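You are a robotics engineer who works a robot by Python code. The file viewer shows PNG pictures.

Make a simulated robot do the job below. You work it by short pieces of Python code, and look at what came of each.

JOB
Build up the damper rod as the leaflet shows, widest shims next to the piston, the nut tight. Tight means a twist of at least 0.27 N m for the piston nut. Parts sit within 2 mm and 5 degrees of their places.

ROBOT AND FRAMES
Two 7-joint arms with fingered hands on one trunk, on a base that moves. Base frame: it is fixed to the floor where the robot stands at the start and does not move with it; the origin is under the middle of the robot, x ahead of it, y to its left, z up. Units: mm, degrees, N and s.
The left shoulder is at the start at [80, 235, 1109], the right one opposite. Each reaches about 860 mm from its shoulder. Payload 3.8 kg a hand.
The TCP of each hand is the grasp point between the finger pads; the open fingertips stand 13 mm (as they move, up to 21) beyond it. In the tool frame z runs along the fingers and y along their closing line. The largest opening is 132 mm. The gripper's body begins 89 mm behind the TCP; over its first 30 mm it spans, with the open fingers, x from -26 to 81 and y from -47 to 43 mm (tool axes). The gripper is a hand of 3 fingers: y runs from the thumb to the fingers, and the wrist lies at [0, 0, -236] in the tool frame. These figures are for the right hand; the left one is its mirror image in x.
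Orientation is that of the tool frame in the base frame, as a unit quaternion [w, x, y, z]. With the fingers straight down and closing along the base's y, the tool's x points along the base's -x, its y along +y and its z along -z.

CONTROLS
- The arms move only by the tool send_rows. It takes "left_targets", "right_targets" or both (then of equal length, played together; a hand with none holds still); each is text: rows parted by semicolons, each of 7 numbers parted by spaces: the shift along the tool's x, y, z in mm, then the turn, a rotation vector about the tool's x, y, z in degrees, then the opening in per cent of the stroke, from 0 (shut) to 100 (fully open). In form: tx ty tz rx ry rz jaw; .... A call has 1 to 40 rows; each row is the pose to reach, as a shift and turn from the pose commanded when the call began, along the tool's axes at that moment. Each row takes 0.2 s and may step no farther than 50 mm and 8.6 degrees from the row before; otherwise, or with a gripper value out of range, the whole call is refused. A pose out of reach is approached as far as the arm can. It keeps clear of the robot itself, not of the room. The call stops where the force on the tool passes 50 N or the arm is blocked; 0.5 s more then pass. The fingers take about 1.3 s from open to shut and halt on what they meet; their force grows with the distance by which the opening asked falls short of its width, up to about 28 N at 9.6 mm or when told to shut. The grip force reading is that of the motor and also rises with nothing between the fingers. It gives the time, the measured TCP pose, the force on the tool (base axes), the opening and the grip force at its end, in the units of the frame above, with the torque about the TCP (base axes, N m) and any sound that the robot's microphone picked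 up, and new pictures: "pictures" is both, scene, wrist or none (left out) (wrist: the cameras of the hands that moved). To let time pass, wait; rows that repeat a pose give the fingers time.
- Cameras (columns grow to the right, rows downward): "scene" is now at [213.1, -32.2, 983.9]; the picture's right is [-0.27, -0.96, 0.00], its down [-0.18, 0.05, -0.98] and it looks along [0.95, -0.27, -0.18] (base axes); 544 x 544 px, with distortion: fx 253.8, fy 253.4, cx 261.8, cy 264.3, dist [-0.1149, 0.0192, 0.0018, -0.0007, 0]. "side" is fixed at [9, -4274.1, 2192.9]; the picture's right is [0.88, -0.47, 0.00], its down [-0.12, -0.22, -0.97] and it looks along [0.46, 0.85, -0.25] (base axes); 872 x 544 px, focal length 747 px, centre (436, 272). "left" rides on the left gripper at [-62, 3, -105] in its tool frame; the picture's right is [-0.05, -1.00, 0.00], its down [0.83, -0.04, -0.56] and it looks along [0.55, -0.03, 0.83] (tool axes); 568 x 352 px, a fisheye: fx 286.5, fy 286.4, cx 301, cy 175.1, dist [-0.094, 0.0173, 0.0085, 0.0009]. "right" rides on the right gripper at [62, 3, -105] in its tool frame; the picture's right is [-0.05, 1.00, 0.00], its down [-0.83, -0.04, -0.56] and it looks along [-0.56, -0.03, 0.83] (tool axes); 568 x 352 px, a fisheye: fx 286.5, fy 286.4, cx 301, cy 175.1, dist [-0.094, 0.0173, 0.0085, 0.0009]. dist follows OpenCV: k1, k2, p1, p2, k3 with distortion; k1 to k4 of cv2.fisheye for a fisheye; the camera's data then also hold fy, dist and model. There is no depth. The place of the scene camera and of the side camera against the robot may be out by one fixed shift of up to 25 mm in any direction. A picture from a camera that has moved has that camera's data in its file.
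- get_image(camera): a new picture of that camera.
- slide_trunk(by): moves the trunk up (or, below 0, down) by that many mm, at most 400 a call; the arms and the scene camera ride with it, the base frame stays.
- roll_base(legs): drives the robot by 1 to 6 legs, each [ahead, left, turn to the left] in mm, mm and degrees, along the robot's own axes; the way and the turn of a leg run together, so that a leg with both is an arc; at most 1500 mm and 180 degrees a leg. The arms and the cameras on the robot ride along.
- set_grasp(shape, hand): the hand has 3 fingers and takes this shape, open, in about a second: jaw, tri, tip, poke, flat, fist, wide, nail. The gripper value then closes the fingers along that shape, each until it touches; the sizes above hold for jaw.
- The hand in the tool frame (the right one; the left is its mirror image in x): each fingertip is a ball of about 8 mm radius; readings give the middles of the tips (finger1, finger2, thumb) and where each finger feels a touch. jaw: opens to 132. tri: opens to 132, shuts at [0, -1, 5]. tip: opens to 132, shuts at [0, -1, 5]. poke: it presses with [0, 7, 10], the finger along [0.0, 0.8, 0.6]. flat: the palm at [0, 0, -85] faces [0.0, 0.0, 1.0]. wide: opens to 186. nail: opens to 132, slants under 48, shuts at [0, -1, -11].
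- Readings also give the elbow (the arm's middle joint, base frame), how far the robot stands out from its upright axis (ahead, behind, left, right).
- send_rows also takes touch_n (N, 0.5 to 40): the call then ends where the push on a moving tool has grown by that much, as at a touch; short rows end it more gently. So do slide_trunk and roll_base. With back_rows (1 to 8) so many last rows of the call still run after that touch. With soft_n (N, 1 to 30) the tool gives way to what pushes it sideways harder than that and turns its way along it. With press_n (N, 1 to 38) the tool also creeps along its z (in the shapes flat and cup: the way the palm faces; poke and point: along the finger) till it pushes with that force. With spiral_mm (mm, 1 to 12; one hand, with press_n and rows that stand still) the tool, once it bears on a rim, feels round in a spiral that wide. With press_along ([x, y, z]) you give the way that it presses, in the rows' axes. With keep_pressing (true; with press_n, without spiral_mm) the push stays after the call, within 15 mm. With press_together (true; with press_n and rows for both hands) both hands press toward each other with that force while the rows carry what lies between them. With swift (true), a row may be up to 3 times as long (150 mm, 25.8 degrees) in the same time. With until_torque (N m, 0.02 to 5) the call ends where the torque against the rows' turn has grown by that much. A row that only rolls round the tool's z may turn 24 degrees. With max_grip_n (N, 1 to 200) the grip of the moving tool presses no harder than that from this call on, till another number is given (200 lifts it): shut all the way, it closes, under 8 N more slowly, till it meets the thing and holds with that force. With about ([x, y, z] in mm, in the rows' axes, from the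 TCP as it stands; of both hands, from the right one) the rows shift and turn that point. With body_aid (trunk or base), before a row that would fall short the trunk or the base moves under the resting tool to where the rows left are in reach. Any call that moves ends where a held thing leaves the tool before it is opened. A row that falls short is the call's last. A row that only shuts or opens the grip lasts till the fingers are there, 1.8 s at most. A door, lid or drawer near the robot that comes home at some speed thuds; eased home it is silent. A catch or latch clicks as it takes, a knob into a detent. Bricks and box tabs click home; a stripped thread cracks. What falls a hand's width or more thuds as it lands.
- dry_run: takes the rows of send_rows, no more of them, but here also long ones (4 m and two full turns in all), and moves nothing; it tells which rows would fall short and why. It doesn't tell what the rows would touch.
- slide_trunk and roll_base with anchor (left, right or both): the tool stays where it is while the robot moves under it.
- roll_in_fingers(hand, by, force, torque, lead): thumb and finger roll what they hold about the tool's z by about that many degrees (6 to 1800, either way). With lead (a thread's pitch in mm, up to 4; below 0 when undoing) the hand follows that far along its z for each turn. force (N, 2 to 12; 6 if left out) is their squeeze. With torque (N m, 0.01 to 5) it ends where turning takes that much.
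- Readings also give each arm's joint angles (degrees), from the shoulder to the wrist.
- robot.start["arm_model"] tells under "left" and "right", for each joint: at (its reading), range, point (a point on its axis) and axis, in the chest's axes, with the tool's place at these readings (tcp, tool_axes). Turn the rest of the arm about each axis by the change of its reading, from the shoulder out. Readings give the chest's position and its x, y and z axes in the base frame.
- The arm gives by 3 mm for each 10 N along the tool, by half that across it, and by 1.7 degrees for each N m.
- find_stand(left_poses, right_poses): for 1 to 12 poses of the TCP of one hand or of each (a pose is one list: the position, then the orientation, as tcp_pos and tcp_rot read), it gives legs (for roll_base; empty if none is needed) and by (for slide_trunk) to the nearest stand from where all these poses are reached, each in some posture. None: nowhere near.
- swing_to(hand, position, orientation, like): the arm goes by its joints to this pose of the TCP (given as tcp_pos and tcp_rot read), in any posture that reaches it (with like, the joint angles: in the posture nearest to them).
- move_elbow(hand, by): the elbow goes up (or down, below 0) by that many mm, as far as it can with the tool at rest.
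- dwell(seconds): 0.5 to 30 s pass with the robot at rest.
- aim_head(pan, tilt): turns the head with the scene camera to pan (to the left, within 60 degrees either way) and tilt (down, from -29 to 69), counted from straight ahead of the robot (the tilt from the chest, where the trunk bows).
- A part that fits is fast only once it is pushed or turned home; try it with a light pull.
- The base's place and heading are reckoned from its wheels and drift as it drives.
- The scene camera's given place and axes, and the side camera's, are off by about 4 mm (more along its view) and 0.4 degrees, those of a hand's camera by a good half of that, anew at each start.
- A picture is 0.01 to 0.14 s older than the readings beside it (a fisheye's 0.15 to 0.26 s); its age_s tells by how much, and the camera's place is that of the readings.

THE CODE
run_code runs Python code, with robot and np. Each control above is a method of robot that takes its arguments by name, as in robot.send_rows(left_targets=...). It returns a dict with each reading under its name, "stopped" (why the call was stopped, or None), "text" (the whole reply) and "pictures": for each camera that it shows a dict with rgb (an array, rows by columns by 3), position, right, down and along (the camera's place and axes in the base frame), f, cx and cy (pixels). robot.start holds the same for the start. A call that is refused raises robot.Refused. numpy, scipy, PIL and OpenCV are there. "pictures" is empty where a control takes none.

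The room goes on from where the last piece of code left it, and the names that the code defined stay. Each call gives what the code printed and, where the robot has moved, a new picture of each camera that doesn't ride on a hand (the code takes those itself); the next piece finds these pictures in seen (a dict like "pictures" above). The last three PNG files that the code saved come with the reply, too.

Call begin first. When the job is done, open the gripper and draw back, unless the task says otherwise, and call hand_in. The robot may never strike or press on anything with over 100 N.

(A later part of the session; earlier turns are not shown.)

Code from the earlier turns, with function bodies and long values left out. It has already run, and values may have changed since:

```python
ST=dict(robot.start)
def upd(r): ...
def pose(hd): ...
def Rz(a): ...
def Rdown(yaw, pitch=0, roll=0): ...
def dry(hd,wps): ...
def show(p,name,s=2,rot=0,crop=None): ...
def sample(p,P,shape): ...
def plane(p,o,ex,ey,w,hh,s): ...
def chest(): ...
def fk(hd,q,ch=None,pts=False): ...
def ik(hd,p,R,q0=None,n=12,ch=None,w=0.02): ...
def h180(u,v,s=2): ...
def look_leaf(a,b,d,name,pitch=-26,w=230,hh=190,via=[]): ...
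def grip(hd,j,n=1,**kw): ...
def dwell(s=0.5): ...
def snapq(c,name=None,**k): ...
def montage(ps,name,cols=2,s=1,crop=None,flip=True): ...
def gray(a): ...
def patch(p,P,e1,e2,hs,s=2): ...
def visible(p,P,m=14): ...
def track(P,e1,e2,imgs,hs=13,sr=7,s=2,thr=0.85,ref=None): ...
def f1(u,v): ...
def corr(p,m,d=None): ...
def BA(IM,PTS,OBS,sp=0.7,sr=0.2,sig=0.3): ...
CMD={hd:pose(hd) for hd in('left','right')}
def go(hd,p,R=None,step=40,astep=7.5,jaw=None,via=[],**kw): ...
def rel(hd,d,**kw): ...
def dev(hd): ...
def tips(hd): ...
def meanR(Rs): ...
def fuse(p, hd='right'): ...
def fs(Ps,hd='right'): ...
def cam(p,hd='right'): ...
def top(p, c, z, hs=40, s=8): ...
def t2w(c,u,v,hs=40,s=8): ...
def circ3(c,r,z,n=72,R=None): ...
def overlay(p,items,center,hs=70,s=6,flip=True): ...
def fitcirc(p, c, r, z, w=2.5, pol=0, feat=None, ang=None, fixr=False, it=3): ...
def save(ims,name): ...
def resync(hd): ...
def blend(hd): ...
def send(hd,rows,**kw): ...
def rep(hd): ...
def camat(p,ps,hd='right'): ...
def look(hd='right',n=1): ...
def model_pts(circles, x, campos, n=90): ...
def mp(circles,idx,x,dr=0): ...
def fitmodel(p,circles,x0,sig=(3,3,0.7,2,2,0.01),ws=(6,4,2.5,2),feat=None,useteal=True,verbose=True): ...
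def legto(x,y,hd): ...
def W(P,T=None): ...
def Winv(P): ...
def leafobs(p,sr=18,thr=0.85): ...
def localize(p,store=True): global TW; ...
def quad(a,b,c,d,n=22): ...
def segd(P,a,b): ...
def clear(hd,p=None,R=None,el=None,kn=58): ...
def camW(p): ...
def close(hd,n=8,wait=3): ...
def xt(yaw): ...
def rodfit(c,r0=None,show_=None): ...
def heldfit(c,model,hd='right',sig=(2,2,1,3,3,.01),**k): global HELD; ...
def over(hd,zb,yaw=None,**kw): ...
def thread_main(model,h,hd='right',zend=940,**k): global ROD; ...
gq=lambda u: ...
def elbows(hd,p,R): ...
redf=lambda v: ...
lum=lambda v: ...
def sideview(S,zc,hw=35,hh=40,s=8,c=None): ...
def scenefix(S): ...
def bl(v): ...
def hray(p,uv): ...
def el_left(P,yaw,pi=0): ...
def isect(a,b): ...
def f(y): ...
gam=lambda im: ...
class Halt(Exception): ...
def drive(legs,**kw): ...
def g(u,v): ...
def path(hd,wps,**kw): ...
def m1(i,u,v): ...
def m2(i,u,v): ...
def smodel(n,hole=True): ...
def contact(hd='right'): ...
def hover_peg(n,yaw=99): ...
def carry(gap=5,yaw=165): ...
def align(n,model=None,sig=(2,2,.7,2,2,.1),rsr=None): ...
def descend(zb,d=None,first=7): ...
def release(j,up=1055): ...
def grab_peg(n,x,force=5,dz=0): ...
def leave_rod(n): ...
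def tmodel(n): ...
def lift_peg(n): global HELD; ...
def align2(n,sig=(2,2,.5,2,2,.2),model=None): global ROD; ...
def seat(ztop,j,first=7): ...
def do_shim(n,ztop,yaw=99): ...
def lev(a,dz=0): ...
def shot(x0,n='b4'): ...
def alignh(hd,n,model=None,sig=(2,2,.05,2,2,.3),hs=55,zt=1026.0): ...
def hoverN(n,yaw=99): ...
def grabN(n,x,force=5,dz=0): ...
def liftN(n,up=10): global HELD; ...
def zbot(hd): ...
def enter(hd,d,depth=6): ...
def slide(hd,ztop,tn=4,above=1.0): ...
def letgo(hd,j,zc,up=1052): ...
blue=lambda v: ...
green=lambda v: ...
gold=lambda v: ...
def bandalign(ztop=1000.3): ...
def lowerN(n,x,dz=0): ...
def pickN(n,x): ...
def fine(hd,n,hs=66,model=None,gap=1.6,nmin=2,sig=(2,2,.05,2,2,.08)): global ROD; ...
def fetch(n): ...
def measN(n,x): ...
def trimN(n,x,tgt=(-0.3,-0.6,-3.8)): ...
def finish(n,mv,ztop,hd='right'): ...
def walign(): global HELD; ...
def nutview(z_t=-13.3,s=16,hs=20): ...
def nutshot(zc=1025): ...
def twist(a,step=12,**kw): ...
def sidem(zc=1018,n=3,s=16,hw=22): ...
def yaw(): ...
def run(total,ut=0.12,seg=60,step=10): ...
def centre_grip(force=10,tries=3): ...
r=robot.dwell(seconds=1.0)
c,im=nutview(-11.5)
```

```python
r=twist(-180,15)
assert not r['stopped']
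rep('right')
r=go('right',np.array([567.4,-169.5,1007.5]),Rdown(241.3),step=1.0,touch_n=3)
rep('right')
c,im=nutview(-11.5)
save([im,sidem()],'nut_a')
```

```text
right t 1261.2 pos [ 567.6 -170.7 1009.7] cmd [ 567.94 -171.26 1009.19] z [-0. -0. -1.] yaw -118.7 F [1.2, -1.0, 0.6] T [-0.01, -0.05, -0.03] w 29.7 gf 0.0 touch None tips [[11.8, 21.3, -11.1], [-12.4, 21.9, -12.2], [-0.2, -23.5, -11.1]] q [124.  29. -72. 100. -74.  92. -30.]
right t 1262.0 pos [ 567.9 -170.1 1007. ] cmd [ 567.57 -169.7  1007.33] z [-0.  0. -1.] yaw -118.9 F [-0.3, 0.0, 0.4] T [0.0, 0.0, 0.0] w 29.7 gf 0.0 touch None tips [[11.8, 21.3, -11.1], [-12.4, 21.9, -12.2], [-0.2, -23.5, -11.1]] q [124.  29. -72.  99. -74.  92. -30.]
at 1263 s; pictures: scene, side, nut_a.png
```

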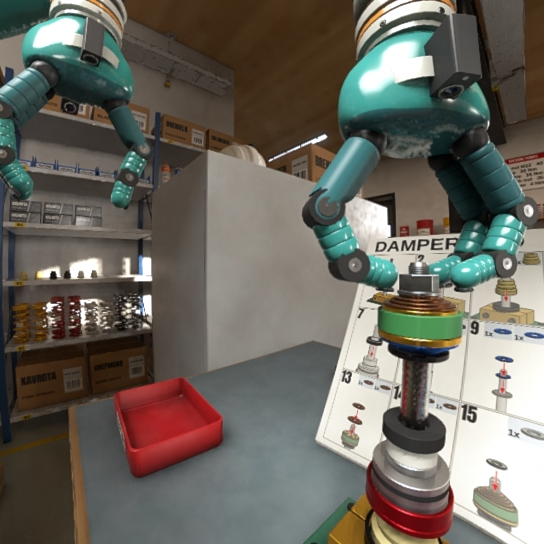

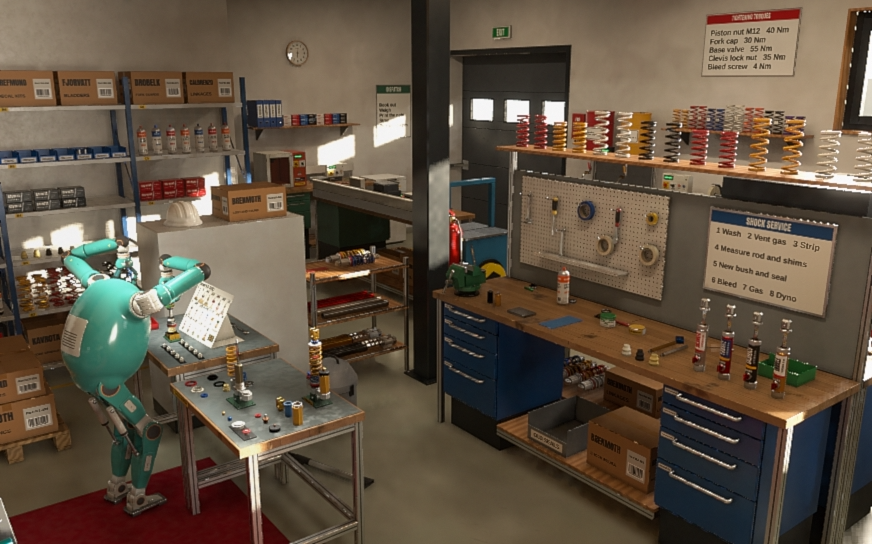

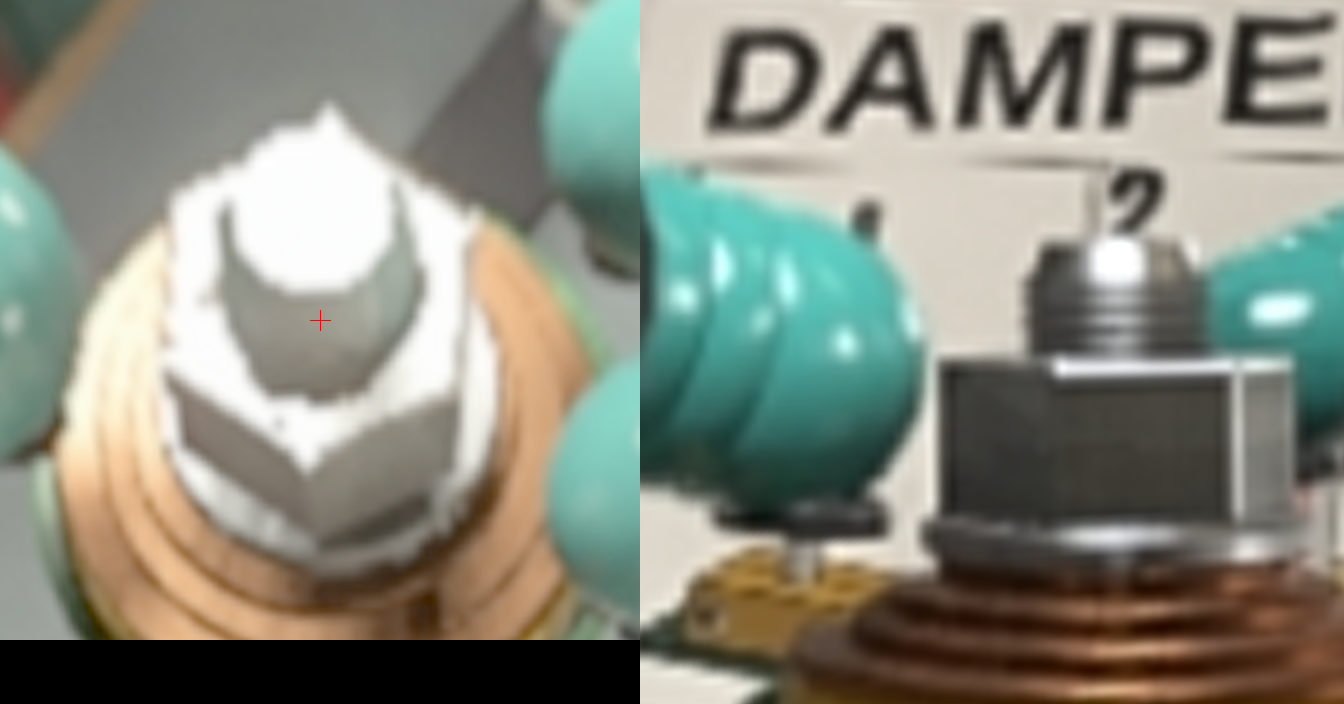

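```python
close('right',14,wait=3)
c,im=nutview(-11.5)
save([im,sidem()],'nut_a')
```

```text
right t 1264.7 pos [ 567.9 -170.2 1006.9] cmd [ 567.57 -169.7  1007.33] z [ 0.  0. -1.] yaw -118.7 F [-0.2, 0.0, 0.3] T [-0.04, -0.05, 0.02] w 10.9 gf 14.1 touch [[7.5, 7.6, -5.8], [-6.8, 8.0, -4.5], [0.5, -9.6, -12.4]] tips [[12.0, 11.6, -10.6], [-11.3, 12.7, -11.0], [-0.4, -16.1, -11.8]] q [124.  29. -72.  99. -75.  92. -30.]
at 1265 s; pictures: scene, side, nut_a.png
```

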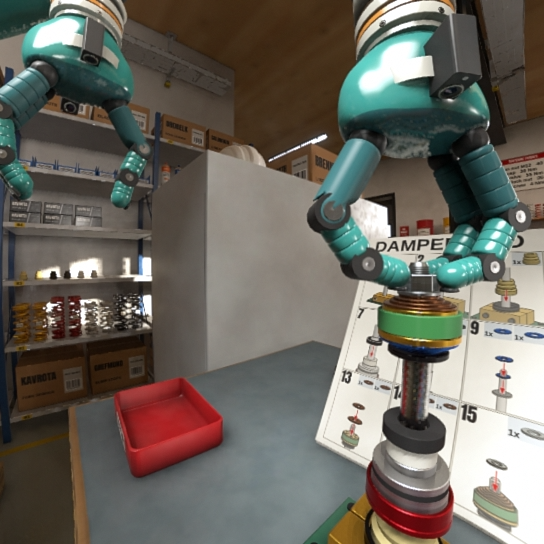

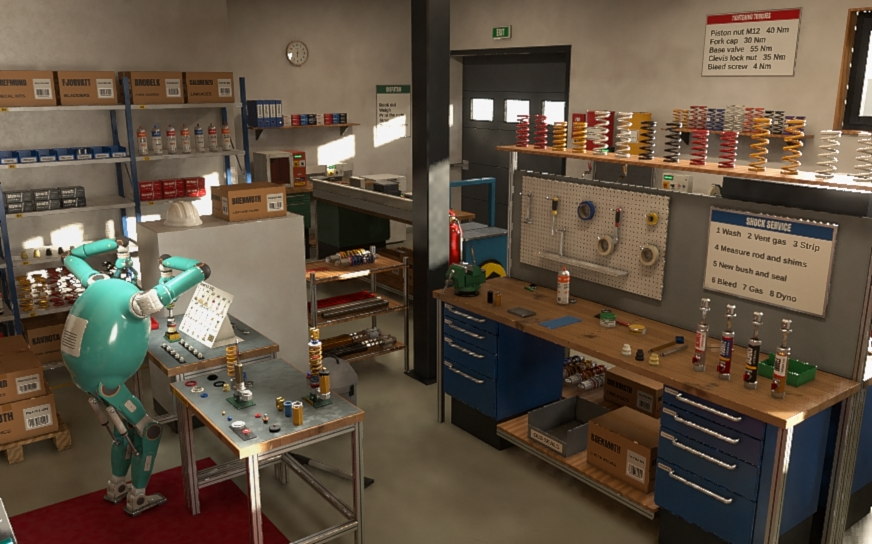

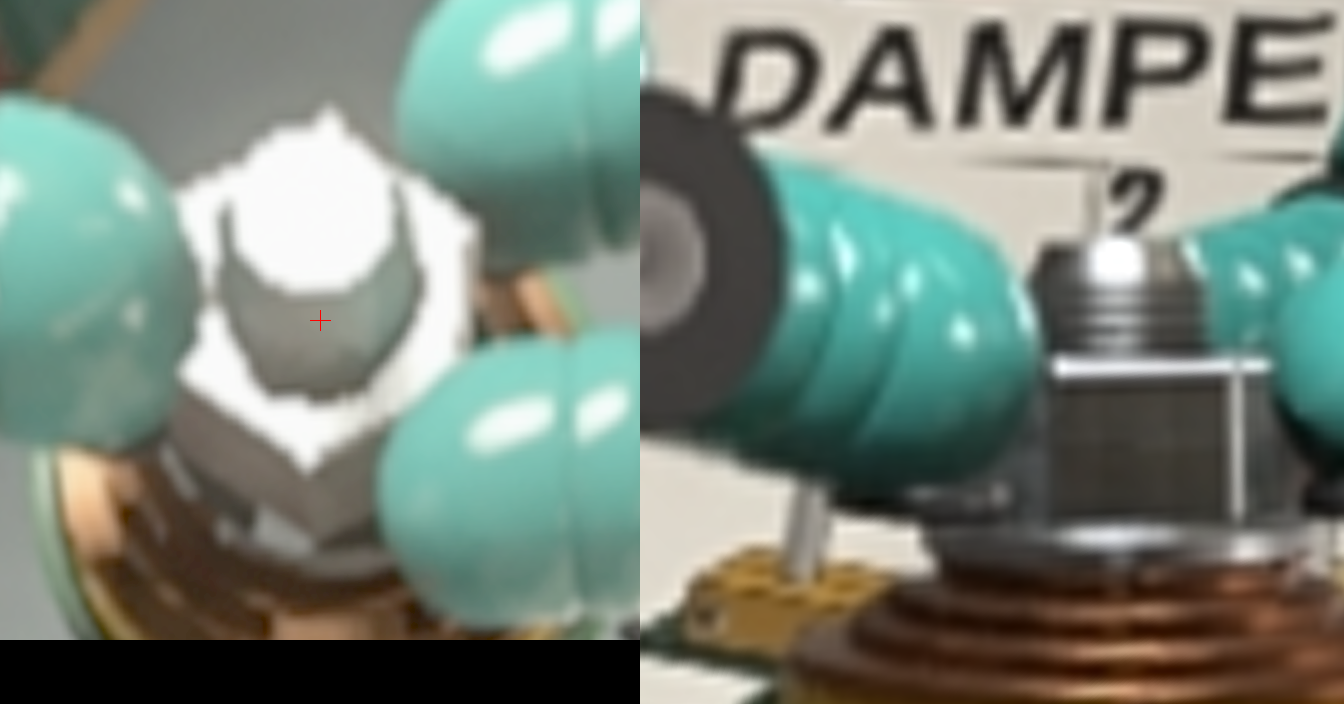

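```python
def tq(n=4):
    T=[];F=[]
    for i in range(n):
        r=upd(robot.dwell(seconds=0.5)); T.append(r['right_ft_torque']); F.append(r['right_mean force'])
    ST['right_touch']=r.get('right_touch')
    return np.mean(T,0),np.mean(F,0)
close('right',26,wait=3)
T,F=tq(); print('base',T,F)
for i in range(6):
    r=twist(10,2.5,dz=0.0,until_torque=0.2)
    T,F=tq(3); print('yaw %.1f'%yaw(),'T',T.round(3),'F',F.round(1),'w',ST['right_grip_width'],ST['right_finger_force'],ST['right_touch'])
    if r['stopped'] or T[2]>0.3: break
    if np.linalg.norm(F)>3: rel('right',np.clip(F*[0.15,0.15,0.25],-1,1))
c,im=nutview(-11.5)
save([im,sidem()],'nut_a')
```

```text
right t 1266.5 pos [ 567.9 -170.2 1007. ] cmd [ 567.57 -169.7  1007.33] z [ 0.  0. -1.] yaw -118.7 F [-0.8, -0.5, -0.8] T [0.01, -0.07, 0.06] w 10.0 gf 26.2 touch [[6.9, 7.2, -5.1], [-6.9, 7.9, -4.4], [2.2, -10.5, -9.1]] tips [[12.0, 11.6, -10.6], [-11.3, 12.7, -11.0], [-0.4, -16.1, -11.8]] q [124.  29. -72.  99. -75.  92. -30.]
base [-0.03 -0.09  0.03] [ 0.01 -0.18 -0.02]
yaw 231.3 T [-0.01 -0.05  0.06] F [-0.1  0.  -0.1] w 9.3 25.8 [[6.3, 6.9, -4.7], [-6.7, 7.9, -4.0], [2.0, -10.2, -9.2]]
yaw 221.3 T [-0.04 -0.04  0.05] F [ 3.1 -1.7  0.6] w 9.5 26.1 [[6.8, 6.4, -4.9], [-6.8, 8.1, -3.9], [0.6, -9.9, -10.6]]
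yaw 211.3 T [-0.03 -0.04  0.06] F [ 0.3 -0.2  2.4] w 9.4 26.1 [[7.3, 6.1, -5.4], [-6.8, 7.3, -4.4], [0.7, -10.7, -9.7]]
yaw 201.4 T [ 0.   -0.06  0.06] F [ 0.2 -0.1  0. ] w 9.5 26.2 [[6.8, 5.6, -5.1], [-7.8, 7.3, -3.4], [1.5, -9.9, -9.5]]
yaw 191.4 T [-0.03 -0.04  0.11] F [ 0.4 -0.2 -0. ] w 9.4 25.8 [[6.5, 5.6, -5.3], [-6.7, 6.5, -3.9], [0.6, -9.7, -9.1]]
yaw 181.4 T [-0.06 -0.01  0.14] F [ 2.4 -1.6  0.3] w 9.4 26.4 [[7.6, 6.6, -5.3], [-7.1, 8.2, -4.3], [0.9, -9.9, -7.9]]
at 1285 s; pictures: scene, side, nut_a.png
```

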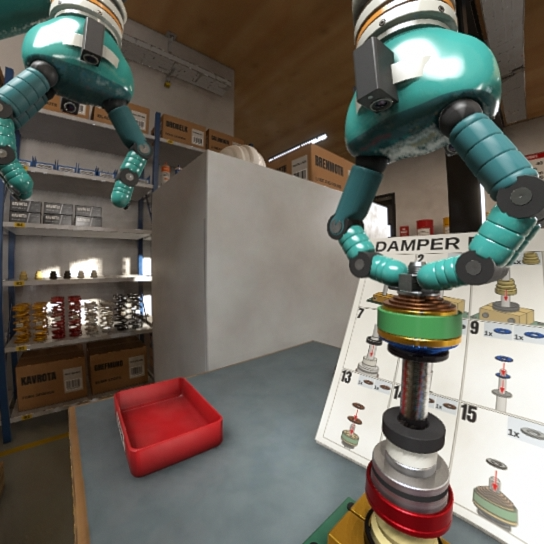

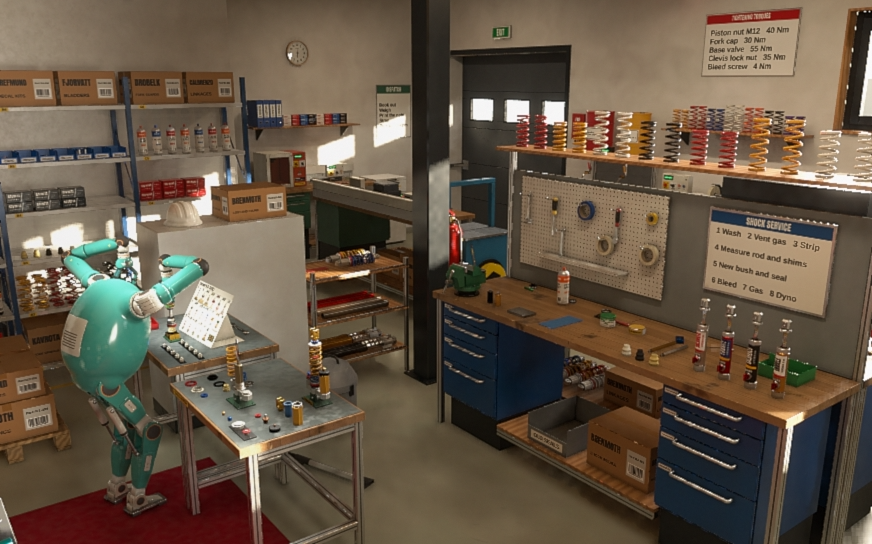

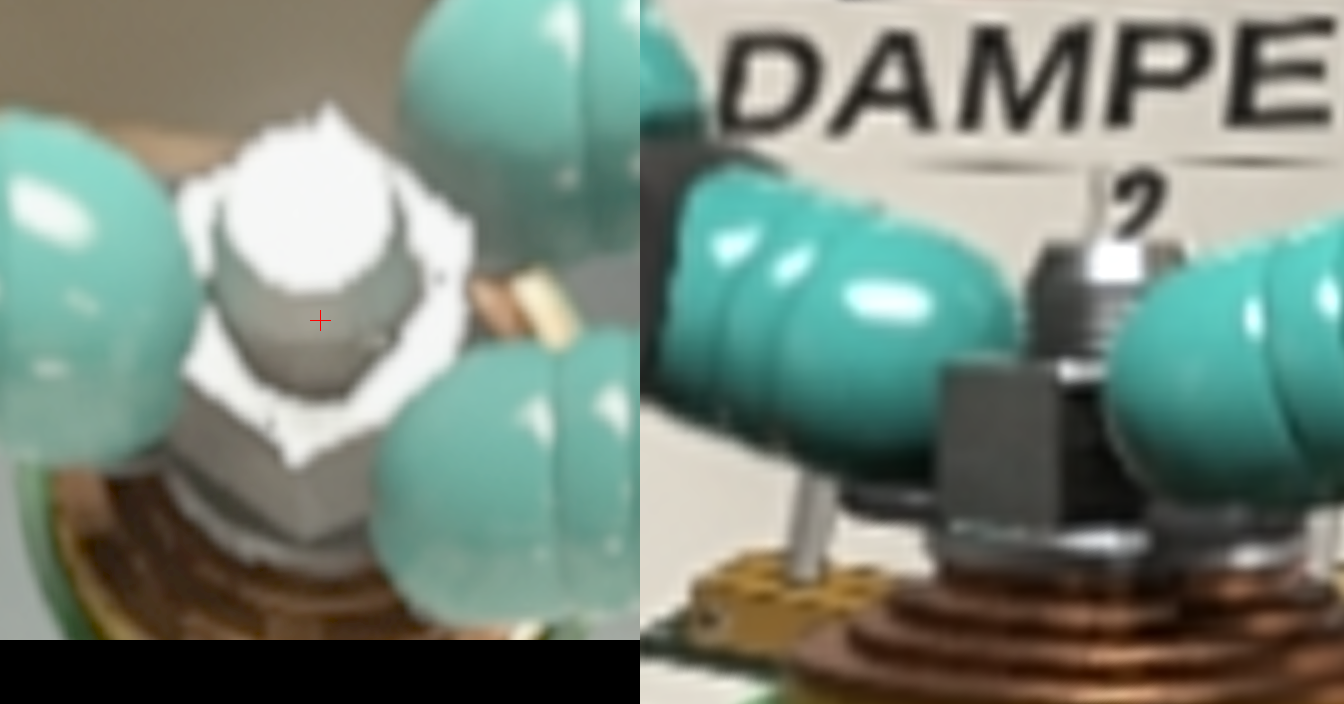

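```python
for i in range(8):
    r=twist(6,2,dz=0.0,until_torque=0.2)
    T,F=tq(3); print('yaw %.1f'%yaw(),'T',T.round(3),'F',F.round(1),'w',ST['right_grip_width'],ST['right_finger_force'],ST['right_touch'])
    if r['stopped'] or T[2]>0.33: break
    if np.linalg.norm(F)>3.5: rel('right',np.clip(F*[0.15,0.15,0.25],-1,1))
c,im=nutview(-11.5)
save([im,sidem()],'nut_a')
```

```text
yaw 175.4 T [-0.06 -0.    0.14] F [-0.9 -2.8  0.2] w 9.1 26.0 [[7.1, 5.7, -4.5], [-7.1, 8.1, -4.1], [0.9, -10.3, -9.3]]
yaw 169.4 T [-0.03 -0.03  0.14] F [ 0.5 -3.5  0.7] w 9.1 26.6 [[6.7, 5.9, -4.7], [-6.8, 7.7, -3.6], [1.3, -10.2, -9.8]]
yaw 163.5 T [-0.07 -0.04  0.13] F [ 0.2 -0.1  0.1] w 9.1 26.0 [[7.1, 7.1, -5.3], [-7.1, 7.4, -4.5], [1.5, -10.4, -8.2]]
yaw 157.5 T [-0.04 -0.05  0.14] F [ 0.3 -0.   0.1] w 9.0 26.2 [[7.6, 5.6, -4.4], [-6.9, 8.6, -3.5], [0.8, -10.0, -8.2]]
yaw 151.5 T [-0.04 -0.01  0.14] F [-1.3 -2.1  0.3] w 9.0 25.9 [[7.7, 5.8, -4.5], [-7.4, 8.4, -3.6], [1.2, -10.2, -7.9]]
yaw 145.5 T [-0.09 -0.02  0.16] F [-0.8 -2.5  0.3] w 9.1 25.8 [[7.1, 6.8, -5.0], [-7.2, 8.7, -3.9], [0.6, -10.5, -9.2]]
yaw 139.5 T [-0.08 -0.    0.15] F [-1.3 -2.6  0. ] w 9.0 26.0 [[6.9, 5.3, -5.5], [-7.5, 8.5, -3.7], [1.2, -10.5, -8.5]]
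yaw 133.5 T [-0.07  0.02  0.17] F [ 0.4 -3.4  0.3] w 9.0 25.8 [[7.7, 5.6, -4.9], [-6.4, 7.6, -4.1], [0.7, -10.5, -9.5]]
at 1305 s; pictures: scene, side, nut_a.png
```

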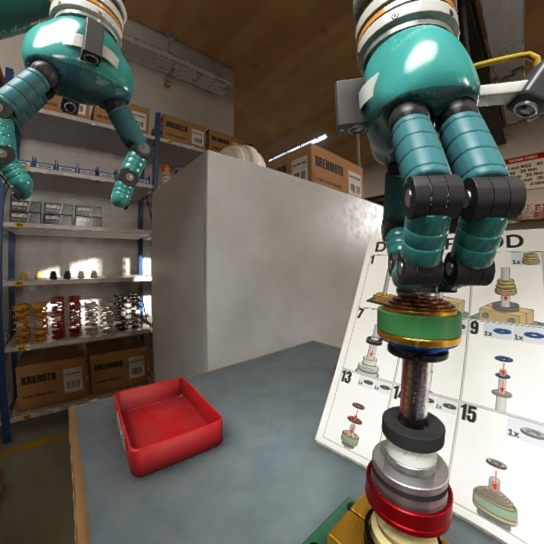

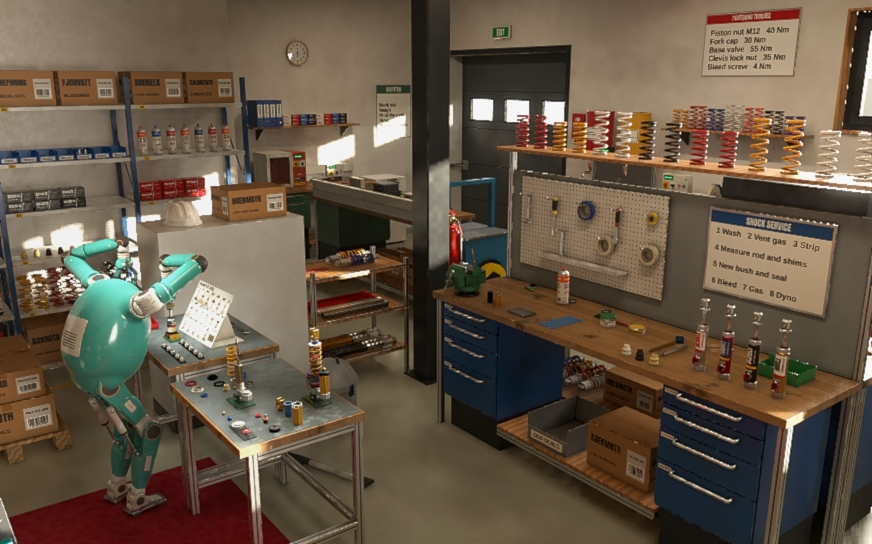

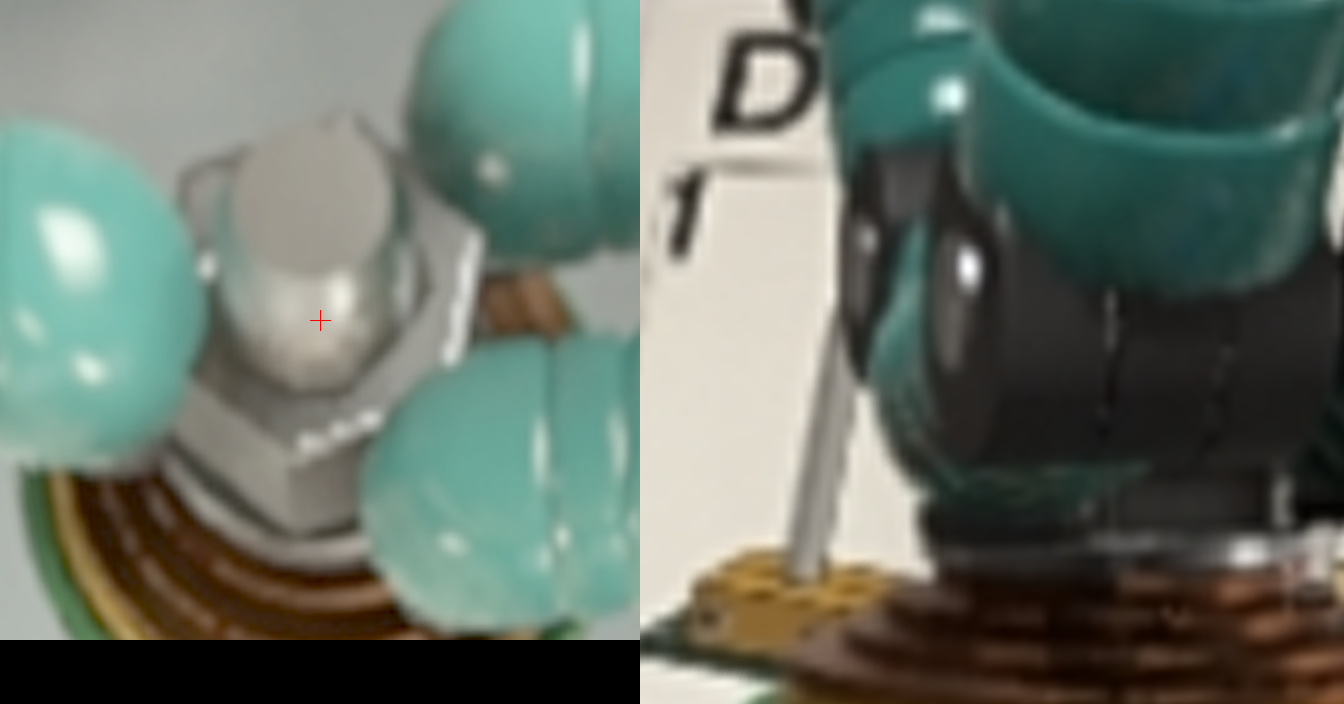

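```python
for i in range(8):
    r=twist(8,2,dz=0.0,until_torque=0.2)
    T,F=tq(3); print('yaw %.1f'%yaw(),'T',T.round(3),'F',F.round(1),'w',ST['right_grip_width'],ST['right_finger_force'],ST['right_touch'])
    if r['stopped'] or T[2]>0.33: break
    if np.linalg.norm(F)>3.5: rel('right',np.clip(F*[0.15,0.15,0.25],-1,1))
c,im=nutview(-11.5)
save([im,sidem()],'nut_a')
```

```text
yaw 125.5 T [-0.05  0.01  0.13] F [ 0.5 -3.7  0.3] w 9.0 26.2 [[6.7, 5.6, -4.4], [-6.8, 8.5, -3.7], [0.3, -10.7, -8.6]]
yaw 117.5 T [-0.09  0.05  0.16] F [-0.2  0.   0.1] w 9.0 26.4 [[7.1, 6.5, -4.9], [-6.4, 7.9, -4.1], [1.5, -9.7, -9.7]]
yaw 109.5 T [-0.07  0.02  0.18] F [0.4 0.1 0.3] w 9.0 25.8 [[7.0, 5.9, -5.7], [-6.9, 8.6, -4.1], [0.7, -10.5, -7.4]]
yaw 101.5 T [-0.09  0.08  0.18] F [-1.4 -2.   0.2] w 9.0 25.7 [[6.8, 5.8, -4.6], [-6.8, 8.6, -4.1], [1.0, -9.7, -8.4]]
yaw 93.5 T [-0.05  0.06  0.16] F [-1.  -2.6  0.1] w 9.0 26.1 [[6.5, 6.9, -4.9], [-7.9, 8.0, -4.1], [0.9, -9.9, -9.0]]
yaw 85.6 T [-0.02  0.1   0.22] F [-1.3 -2.3 -0.3] w 9.0 25.7 [[6.3, 5.5, -5.2], [-7.3, 7.8, -4.8], [1.5, -10.2, -8.7]]
yaw 77.6 T [-0.    0.12  0.24] F [-3.2 -1.  -0.1] w 9.0 26.2 [[7.6, 6.0, -4.9], [-6.3, 8.0, -4.3], [1.2, -10.4, -10.1]]
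yaw 69.6 T [-0.   0.1  0.2] F [-1.5 -2.1  0. ] w 9.0 25.8 [[7.4, 5.7, -5.3], [-7.1, 7.9, -3.8], [0.3, -9.8, -10.2]]
at 1327 s; pictures: scene, side, nut_a.png
```

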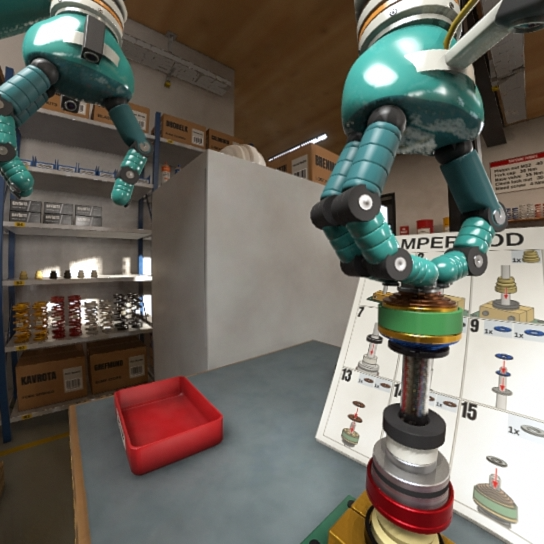

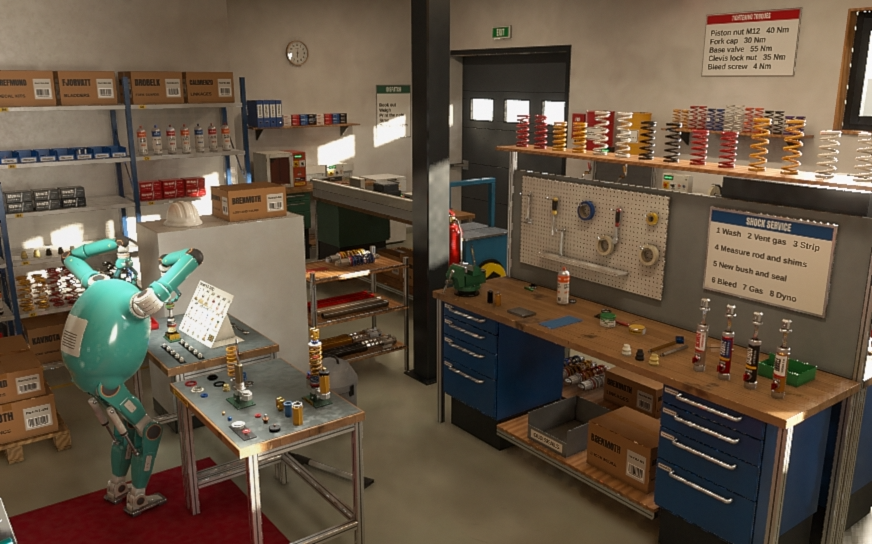

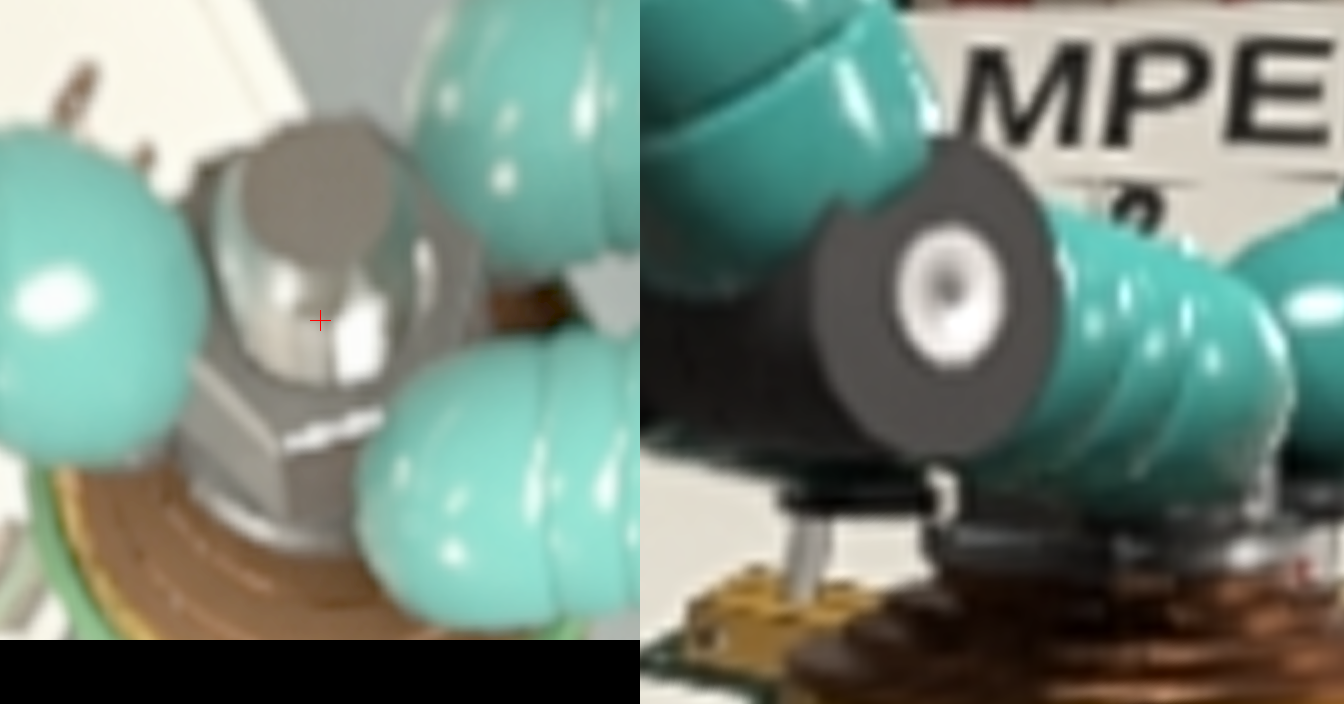

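```python
print(CMD['right'][0], yaw())
grip('right',28/1.32,n=3); rep('right')
rel('right',[0,0,2.0])
c,im0=nutview(-11.5)
r=twist(-168,14)
assert not r['stopped']
r=go('right',np.array([567.5,-169.7,1008.5]),Rdown(yaw()),step=1.0,touch_n=3)
rep('right'); print(tq(3))
c,im=nutview(-11.5)
save([im0,im,sidem()],'nut_a')
```

```text
[ 567.95 -171.5  1006.95] 69.63535768141463
right t 1328.5 pos [ 568.1 -171.  1007.2] cmd [ 567.95 -171.5  1006.95] z [ 0.  0. -1.] yaw 69.4 F [0.3, 0.1, 0.4] T [0.01, -0.01, 0.02] w 27.5 gf 0.0 touch None tips [[12.2, 22.3, -11.5], [-12.9, 22.0, -10.3], [-0.4, -22.9, -11.9]] q [141.  32. -92. 100. -60.  75. 135.]
right t 1332.9 pos [ 568.1 -171.3 1008.1] cmd [ 567.7  -170.23 1008.37] z [-0.  0. -1.] yaw -122.8 F [0.0, 0.0, -0.1] T [-0.01, 0.02, 0.01] w 27.5 gf 0.0 touch None tips [[12.2, 22.3, -11.5], [-12.9, 22.0, -10.3], [-0.4, -22.9, -11.9]] q [125.  29. -72.  99. -74.  91. -26.]
(array([-0.01,  0.  ,  0.  ]), array([0.11, 0.  , 0.  ]))
at 1335 s; pictures: scene, side, nut_a.png
```

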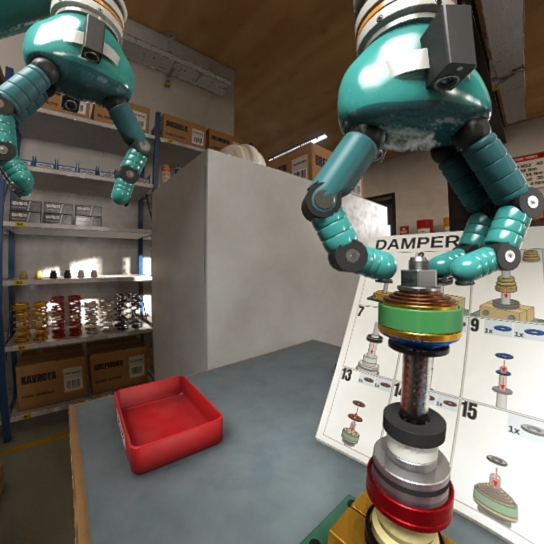

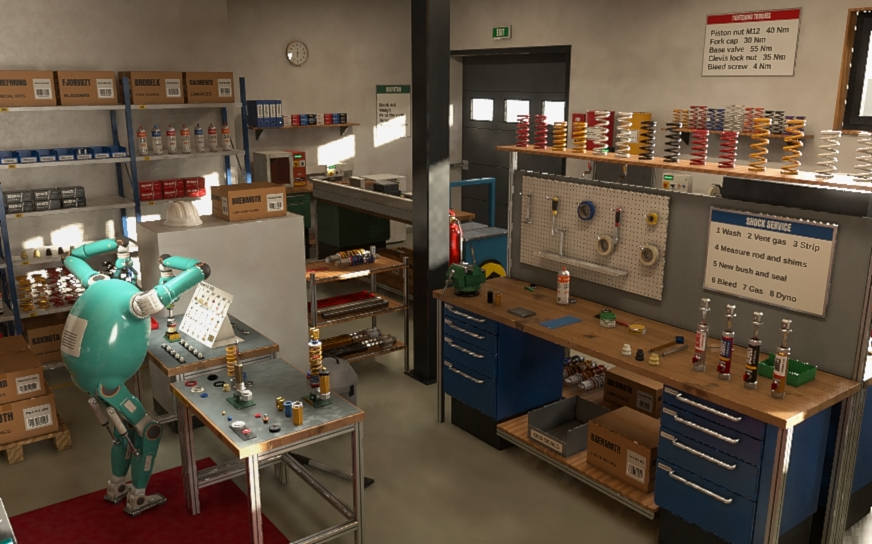

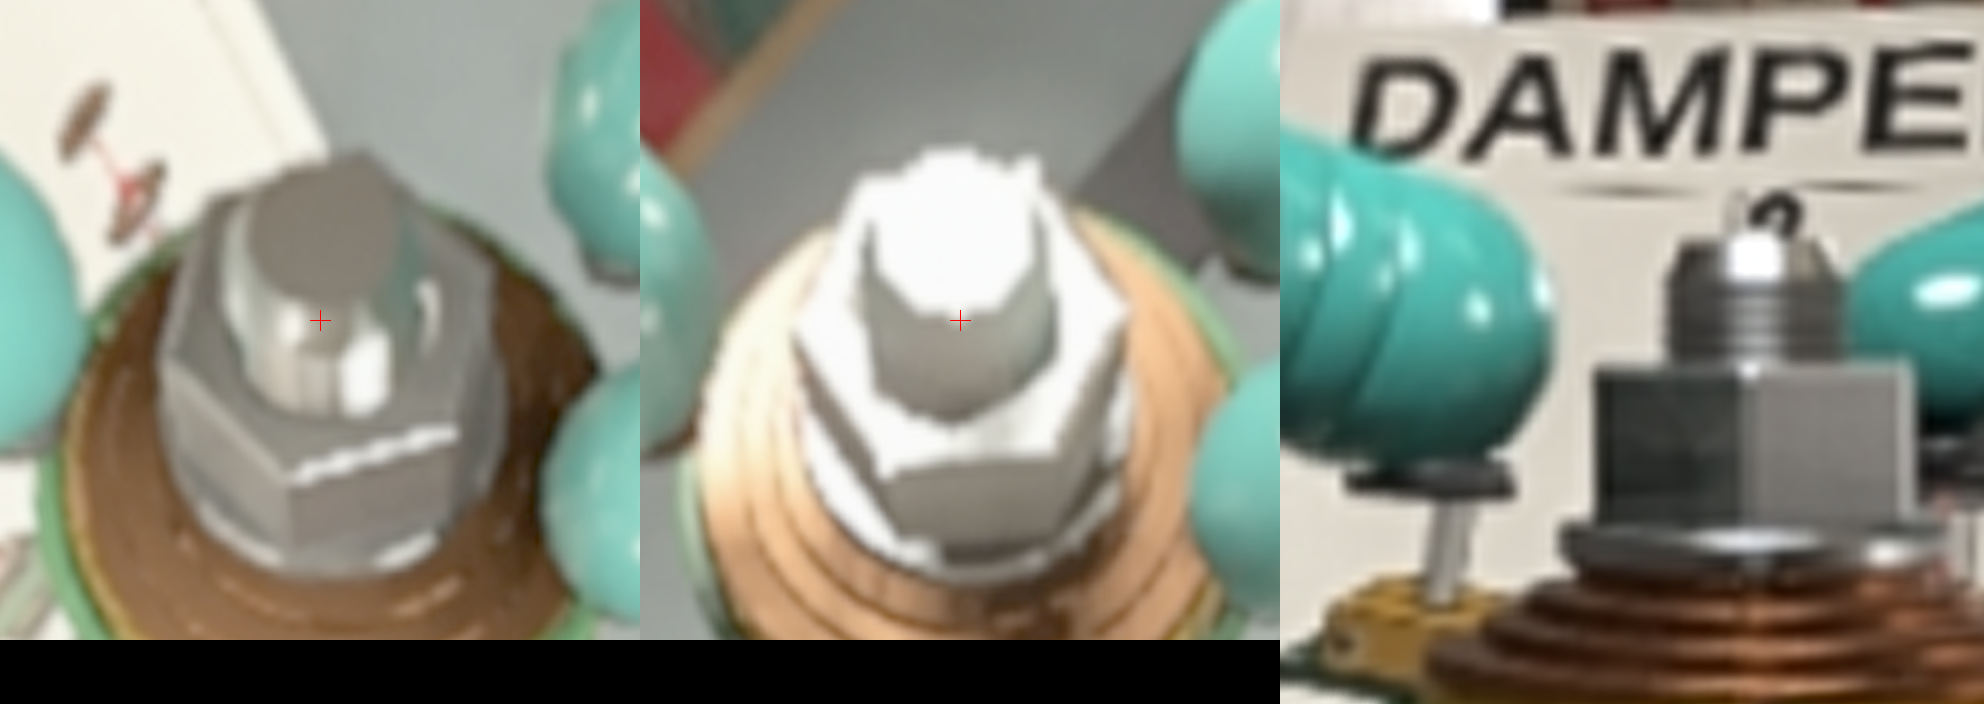

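```python
r=twist(-24,8); assert not r['stopped']
r=go('right',np.array([567.4,-169.6,1007.3]),Rdown(yaw()),step=1.0,touch_n=3)
rep('right')
c,im0=nutview(-11.5)
close('right',14,wait=3)
c,im=nutview(-11.5)
save([im0,im,sidem()],'nut_a')
```

```text
right t 1336.6 pos [ 566.4 -168.  1008.3] cmd [ 567.07 -169.07 1007.63] z [-0.  0. -1.] yaw -99.1 F [-0.6, 0.0, 0.1] T [0.02, 0.0, 0.02] w 27.5 gf 0.0 touch None tips [[12.2, 22.3, -11.5], [-12.9, 22.0, -10.3], [-0.4, -22.9, -11.9]] q [123.  28. -70.  99. -75.  93. -50.]
right t 1339.1 pos [ 566.9 -168.2 1009.5] cmd [ 567.07 -169.07 1007.63] z [ 0.  0. -1.] yaw -99.1 F [1.6, 1.9, 0.6] T [-0.05, -0.04, 0.06] w 9.3 gf 13.7 touch [[7.0, 3.9, -4.2], [-6.3, 9.9, -5.0], [0.8, -9.0, -8.0]] tips [[12.2, 8.3, -9.5], [-12.2, 13.9, -10.8], [0.6, -14.9, -12.3]] q [123.  28. -70.  99. -75.  93. -50.]
at 1340 s; pictures: scene, side, nut_a.png
```

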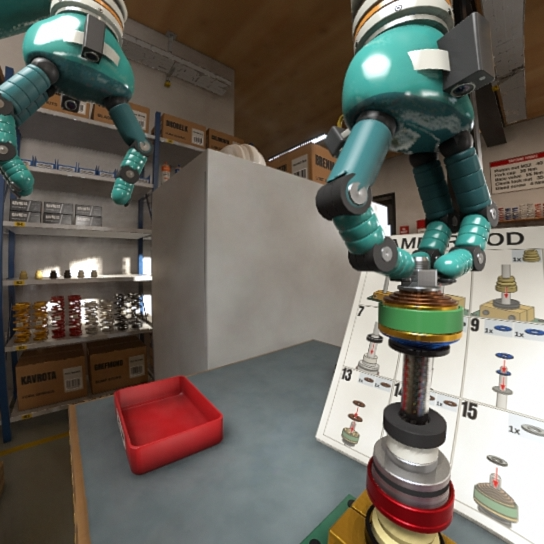

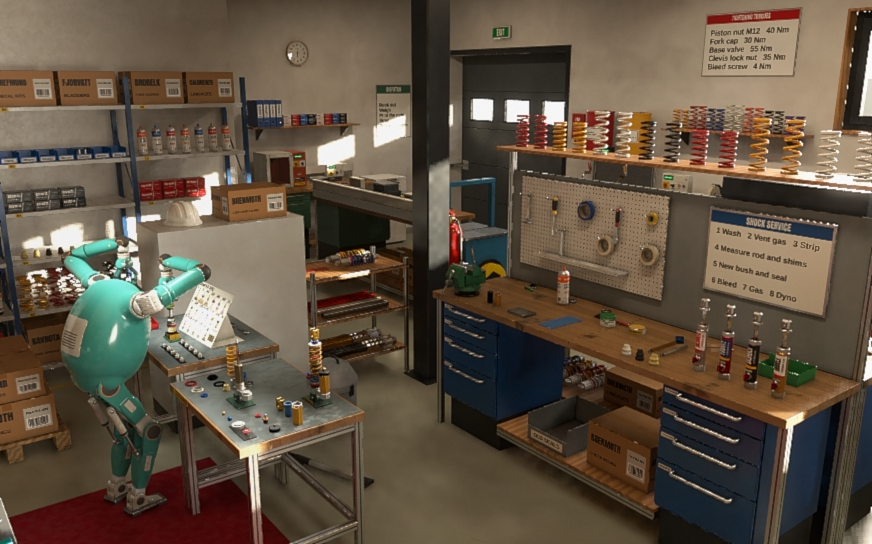

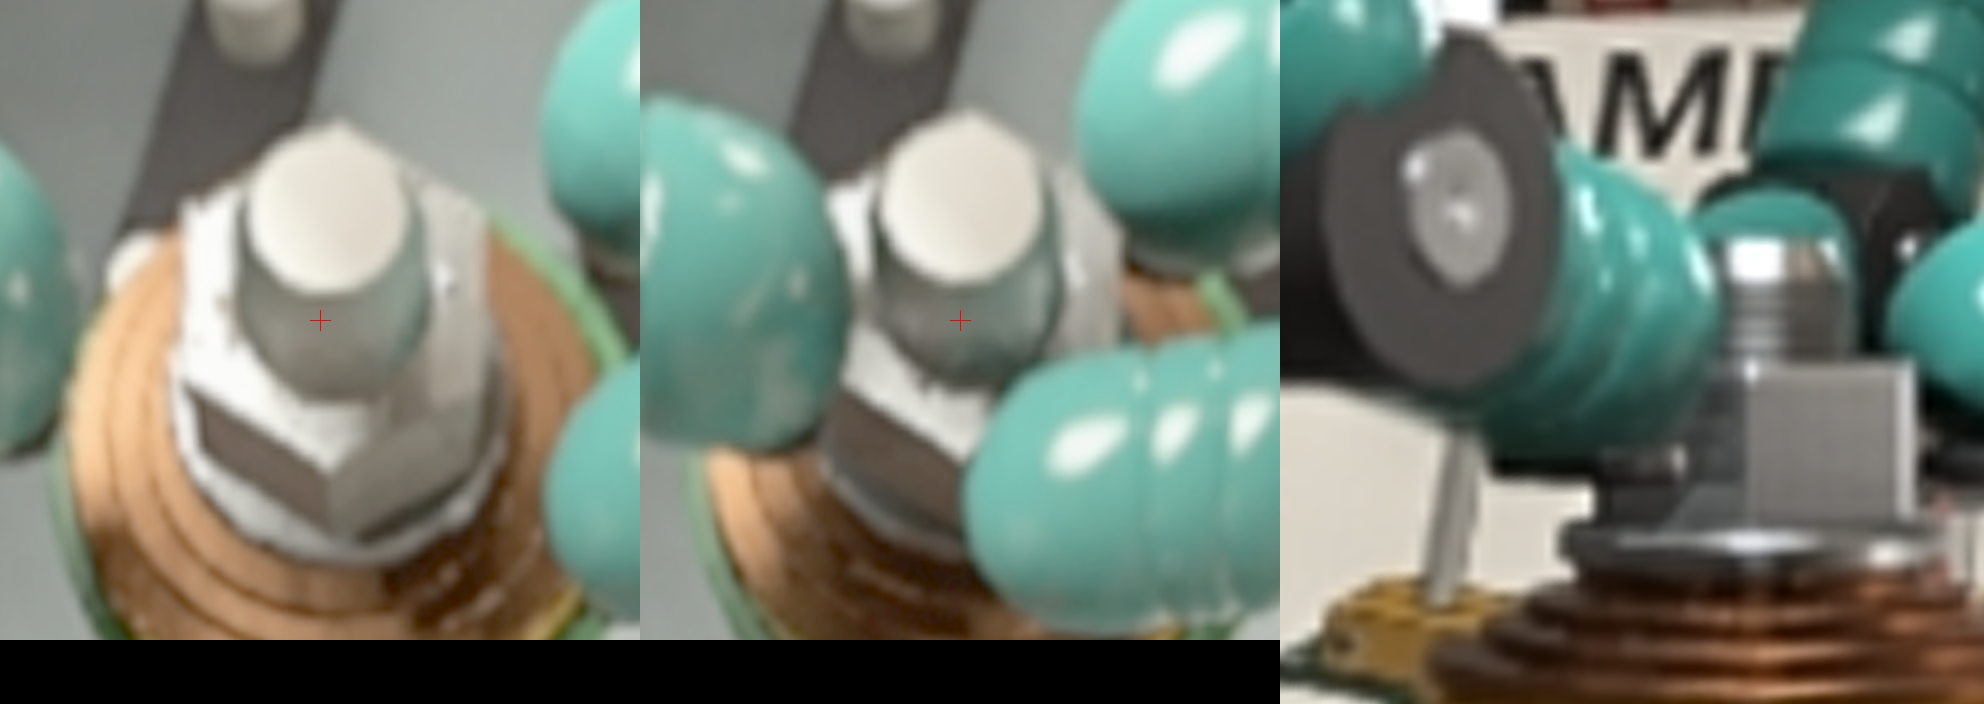

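```python
grip('right',26/1.32,n=3); rep('right')
p=pose('right')[0]; R=CMD['right'][1]
d=-1.6*R[:,0]+np.array([0,0,1007.0-p[2]]); print(d)
r=go('right',CMD['right'][0]+d*0.8,step=1.0,touch_n=3); rep('right')
c,im0=nutview(-11.5)
save([im0,sidem()],'nut_a')
```

```text
right t 1341.2 pos [ 567.  -168.3 1008.3] cmd [ 567.07 -169.07 1007.63] z [ 0.  0. -1.] yaw -99.1 F [-0.8, 0.2, 0.1] T [0.0, -0.07, 0.01] w 27.4 gf 0.1 touch None tips [[11.9, 20.8, -10.5], [-11.8, 22.7, -9.7], [-0.5, -22.8, -11.9]] q [123.  28. -70.  99. -75.  93. -50.]
[-0.25 -1.58 -1.3 ]
right t 1341.9 pos [ 566.9 -170.6 1006.8] cmd [ 566.88 -170.4  1006.64] z [ 0.  0. -1.] yaw -99.1 F [-0.6, 0.2, -0.4] T [-0.02, 0.01, 0.01] w 27.0 gf 0.0 touch None tips [[11.9, 20.8, -10.5], [-11.8, 22.7, -9.7], [-0.5, -22.8, -11.9]] q [123.  29. -70.  99. -75.  93. -49.]
at 1342 s; pictures: scene, side, nut_a.png
```

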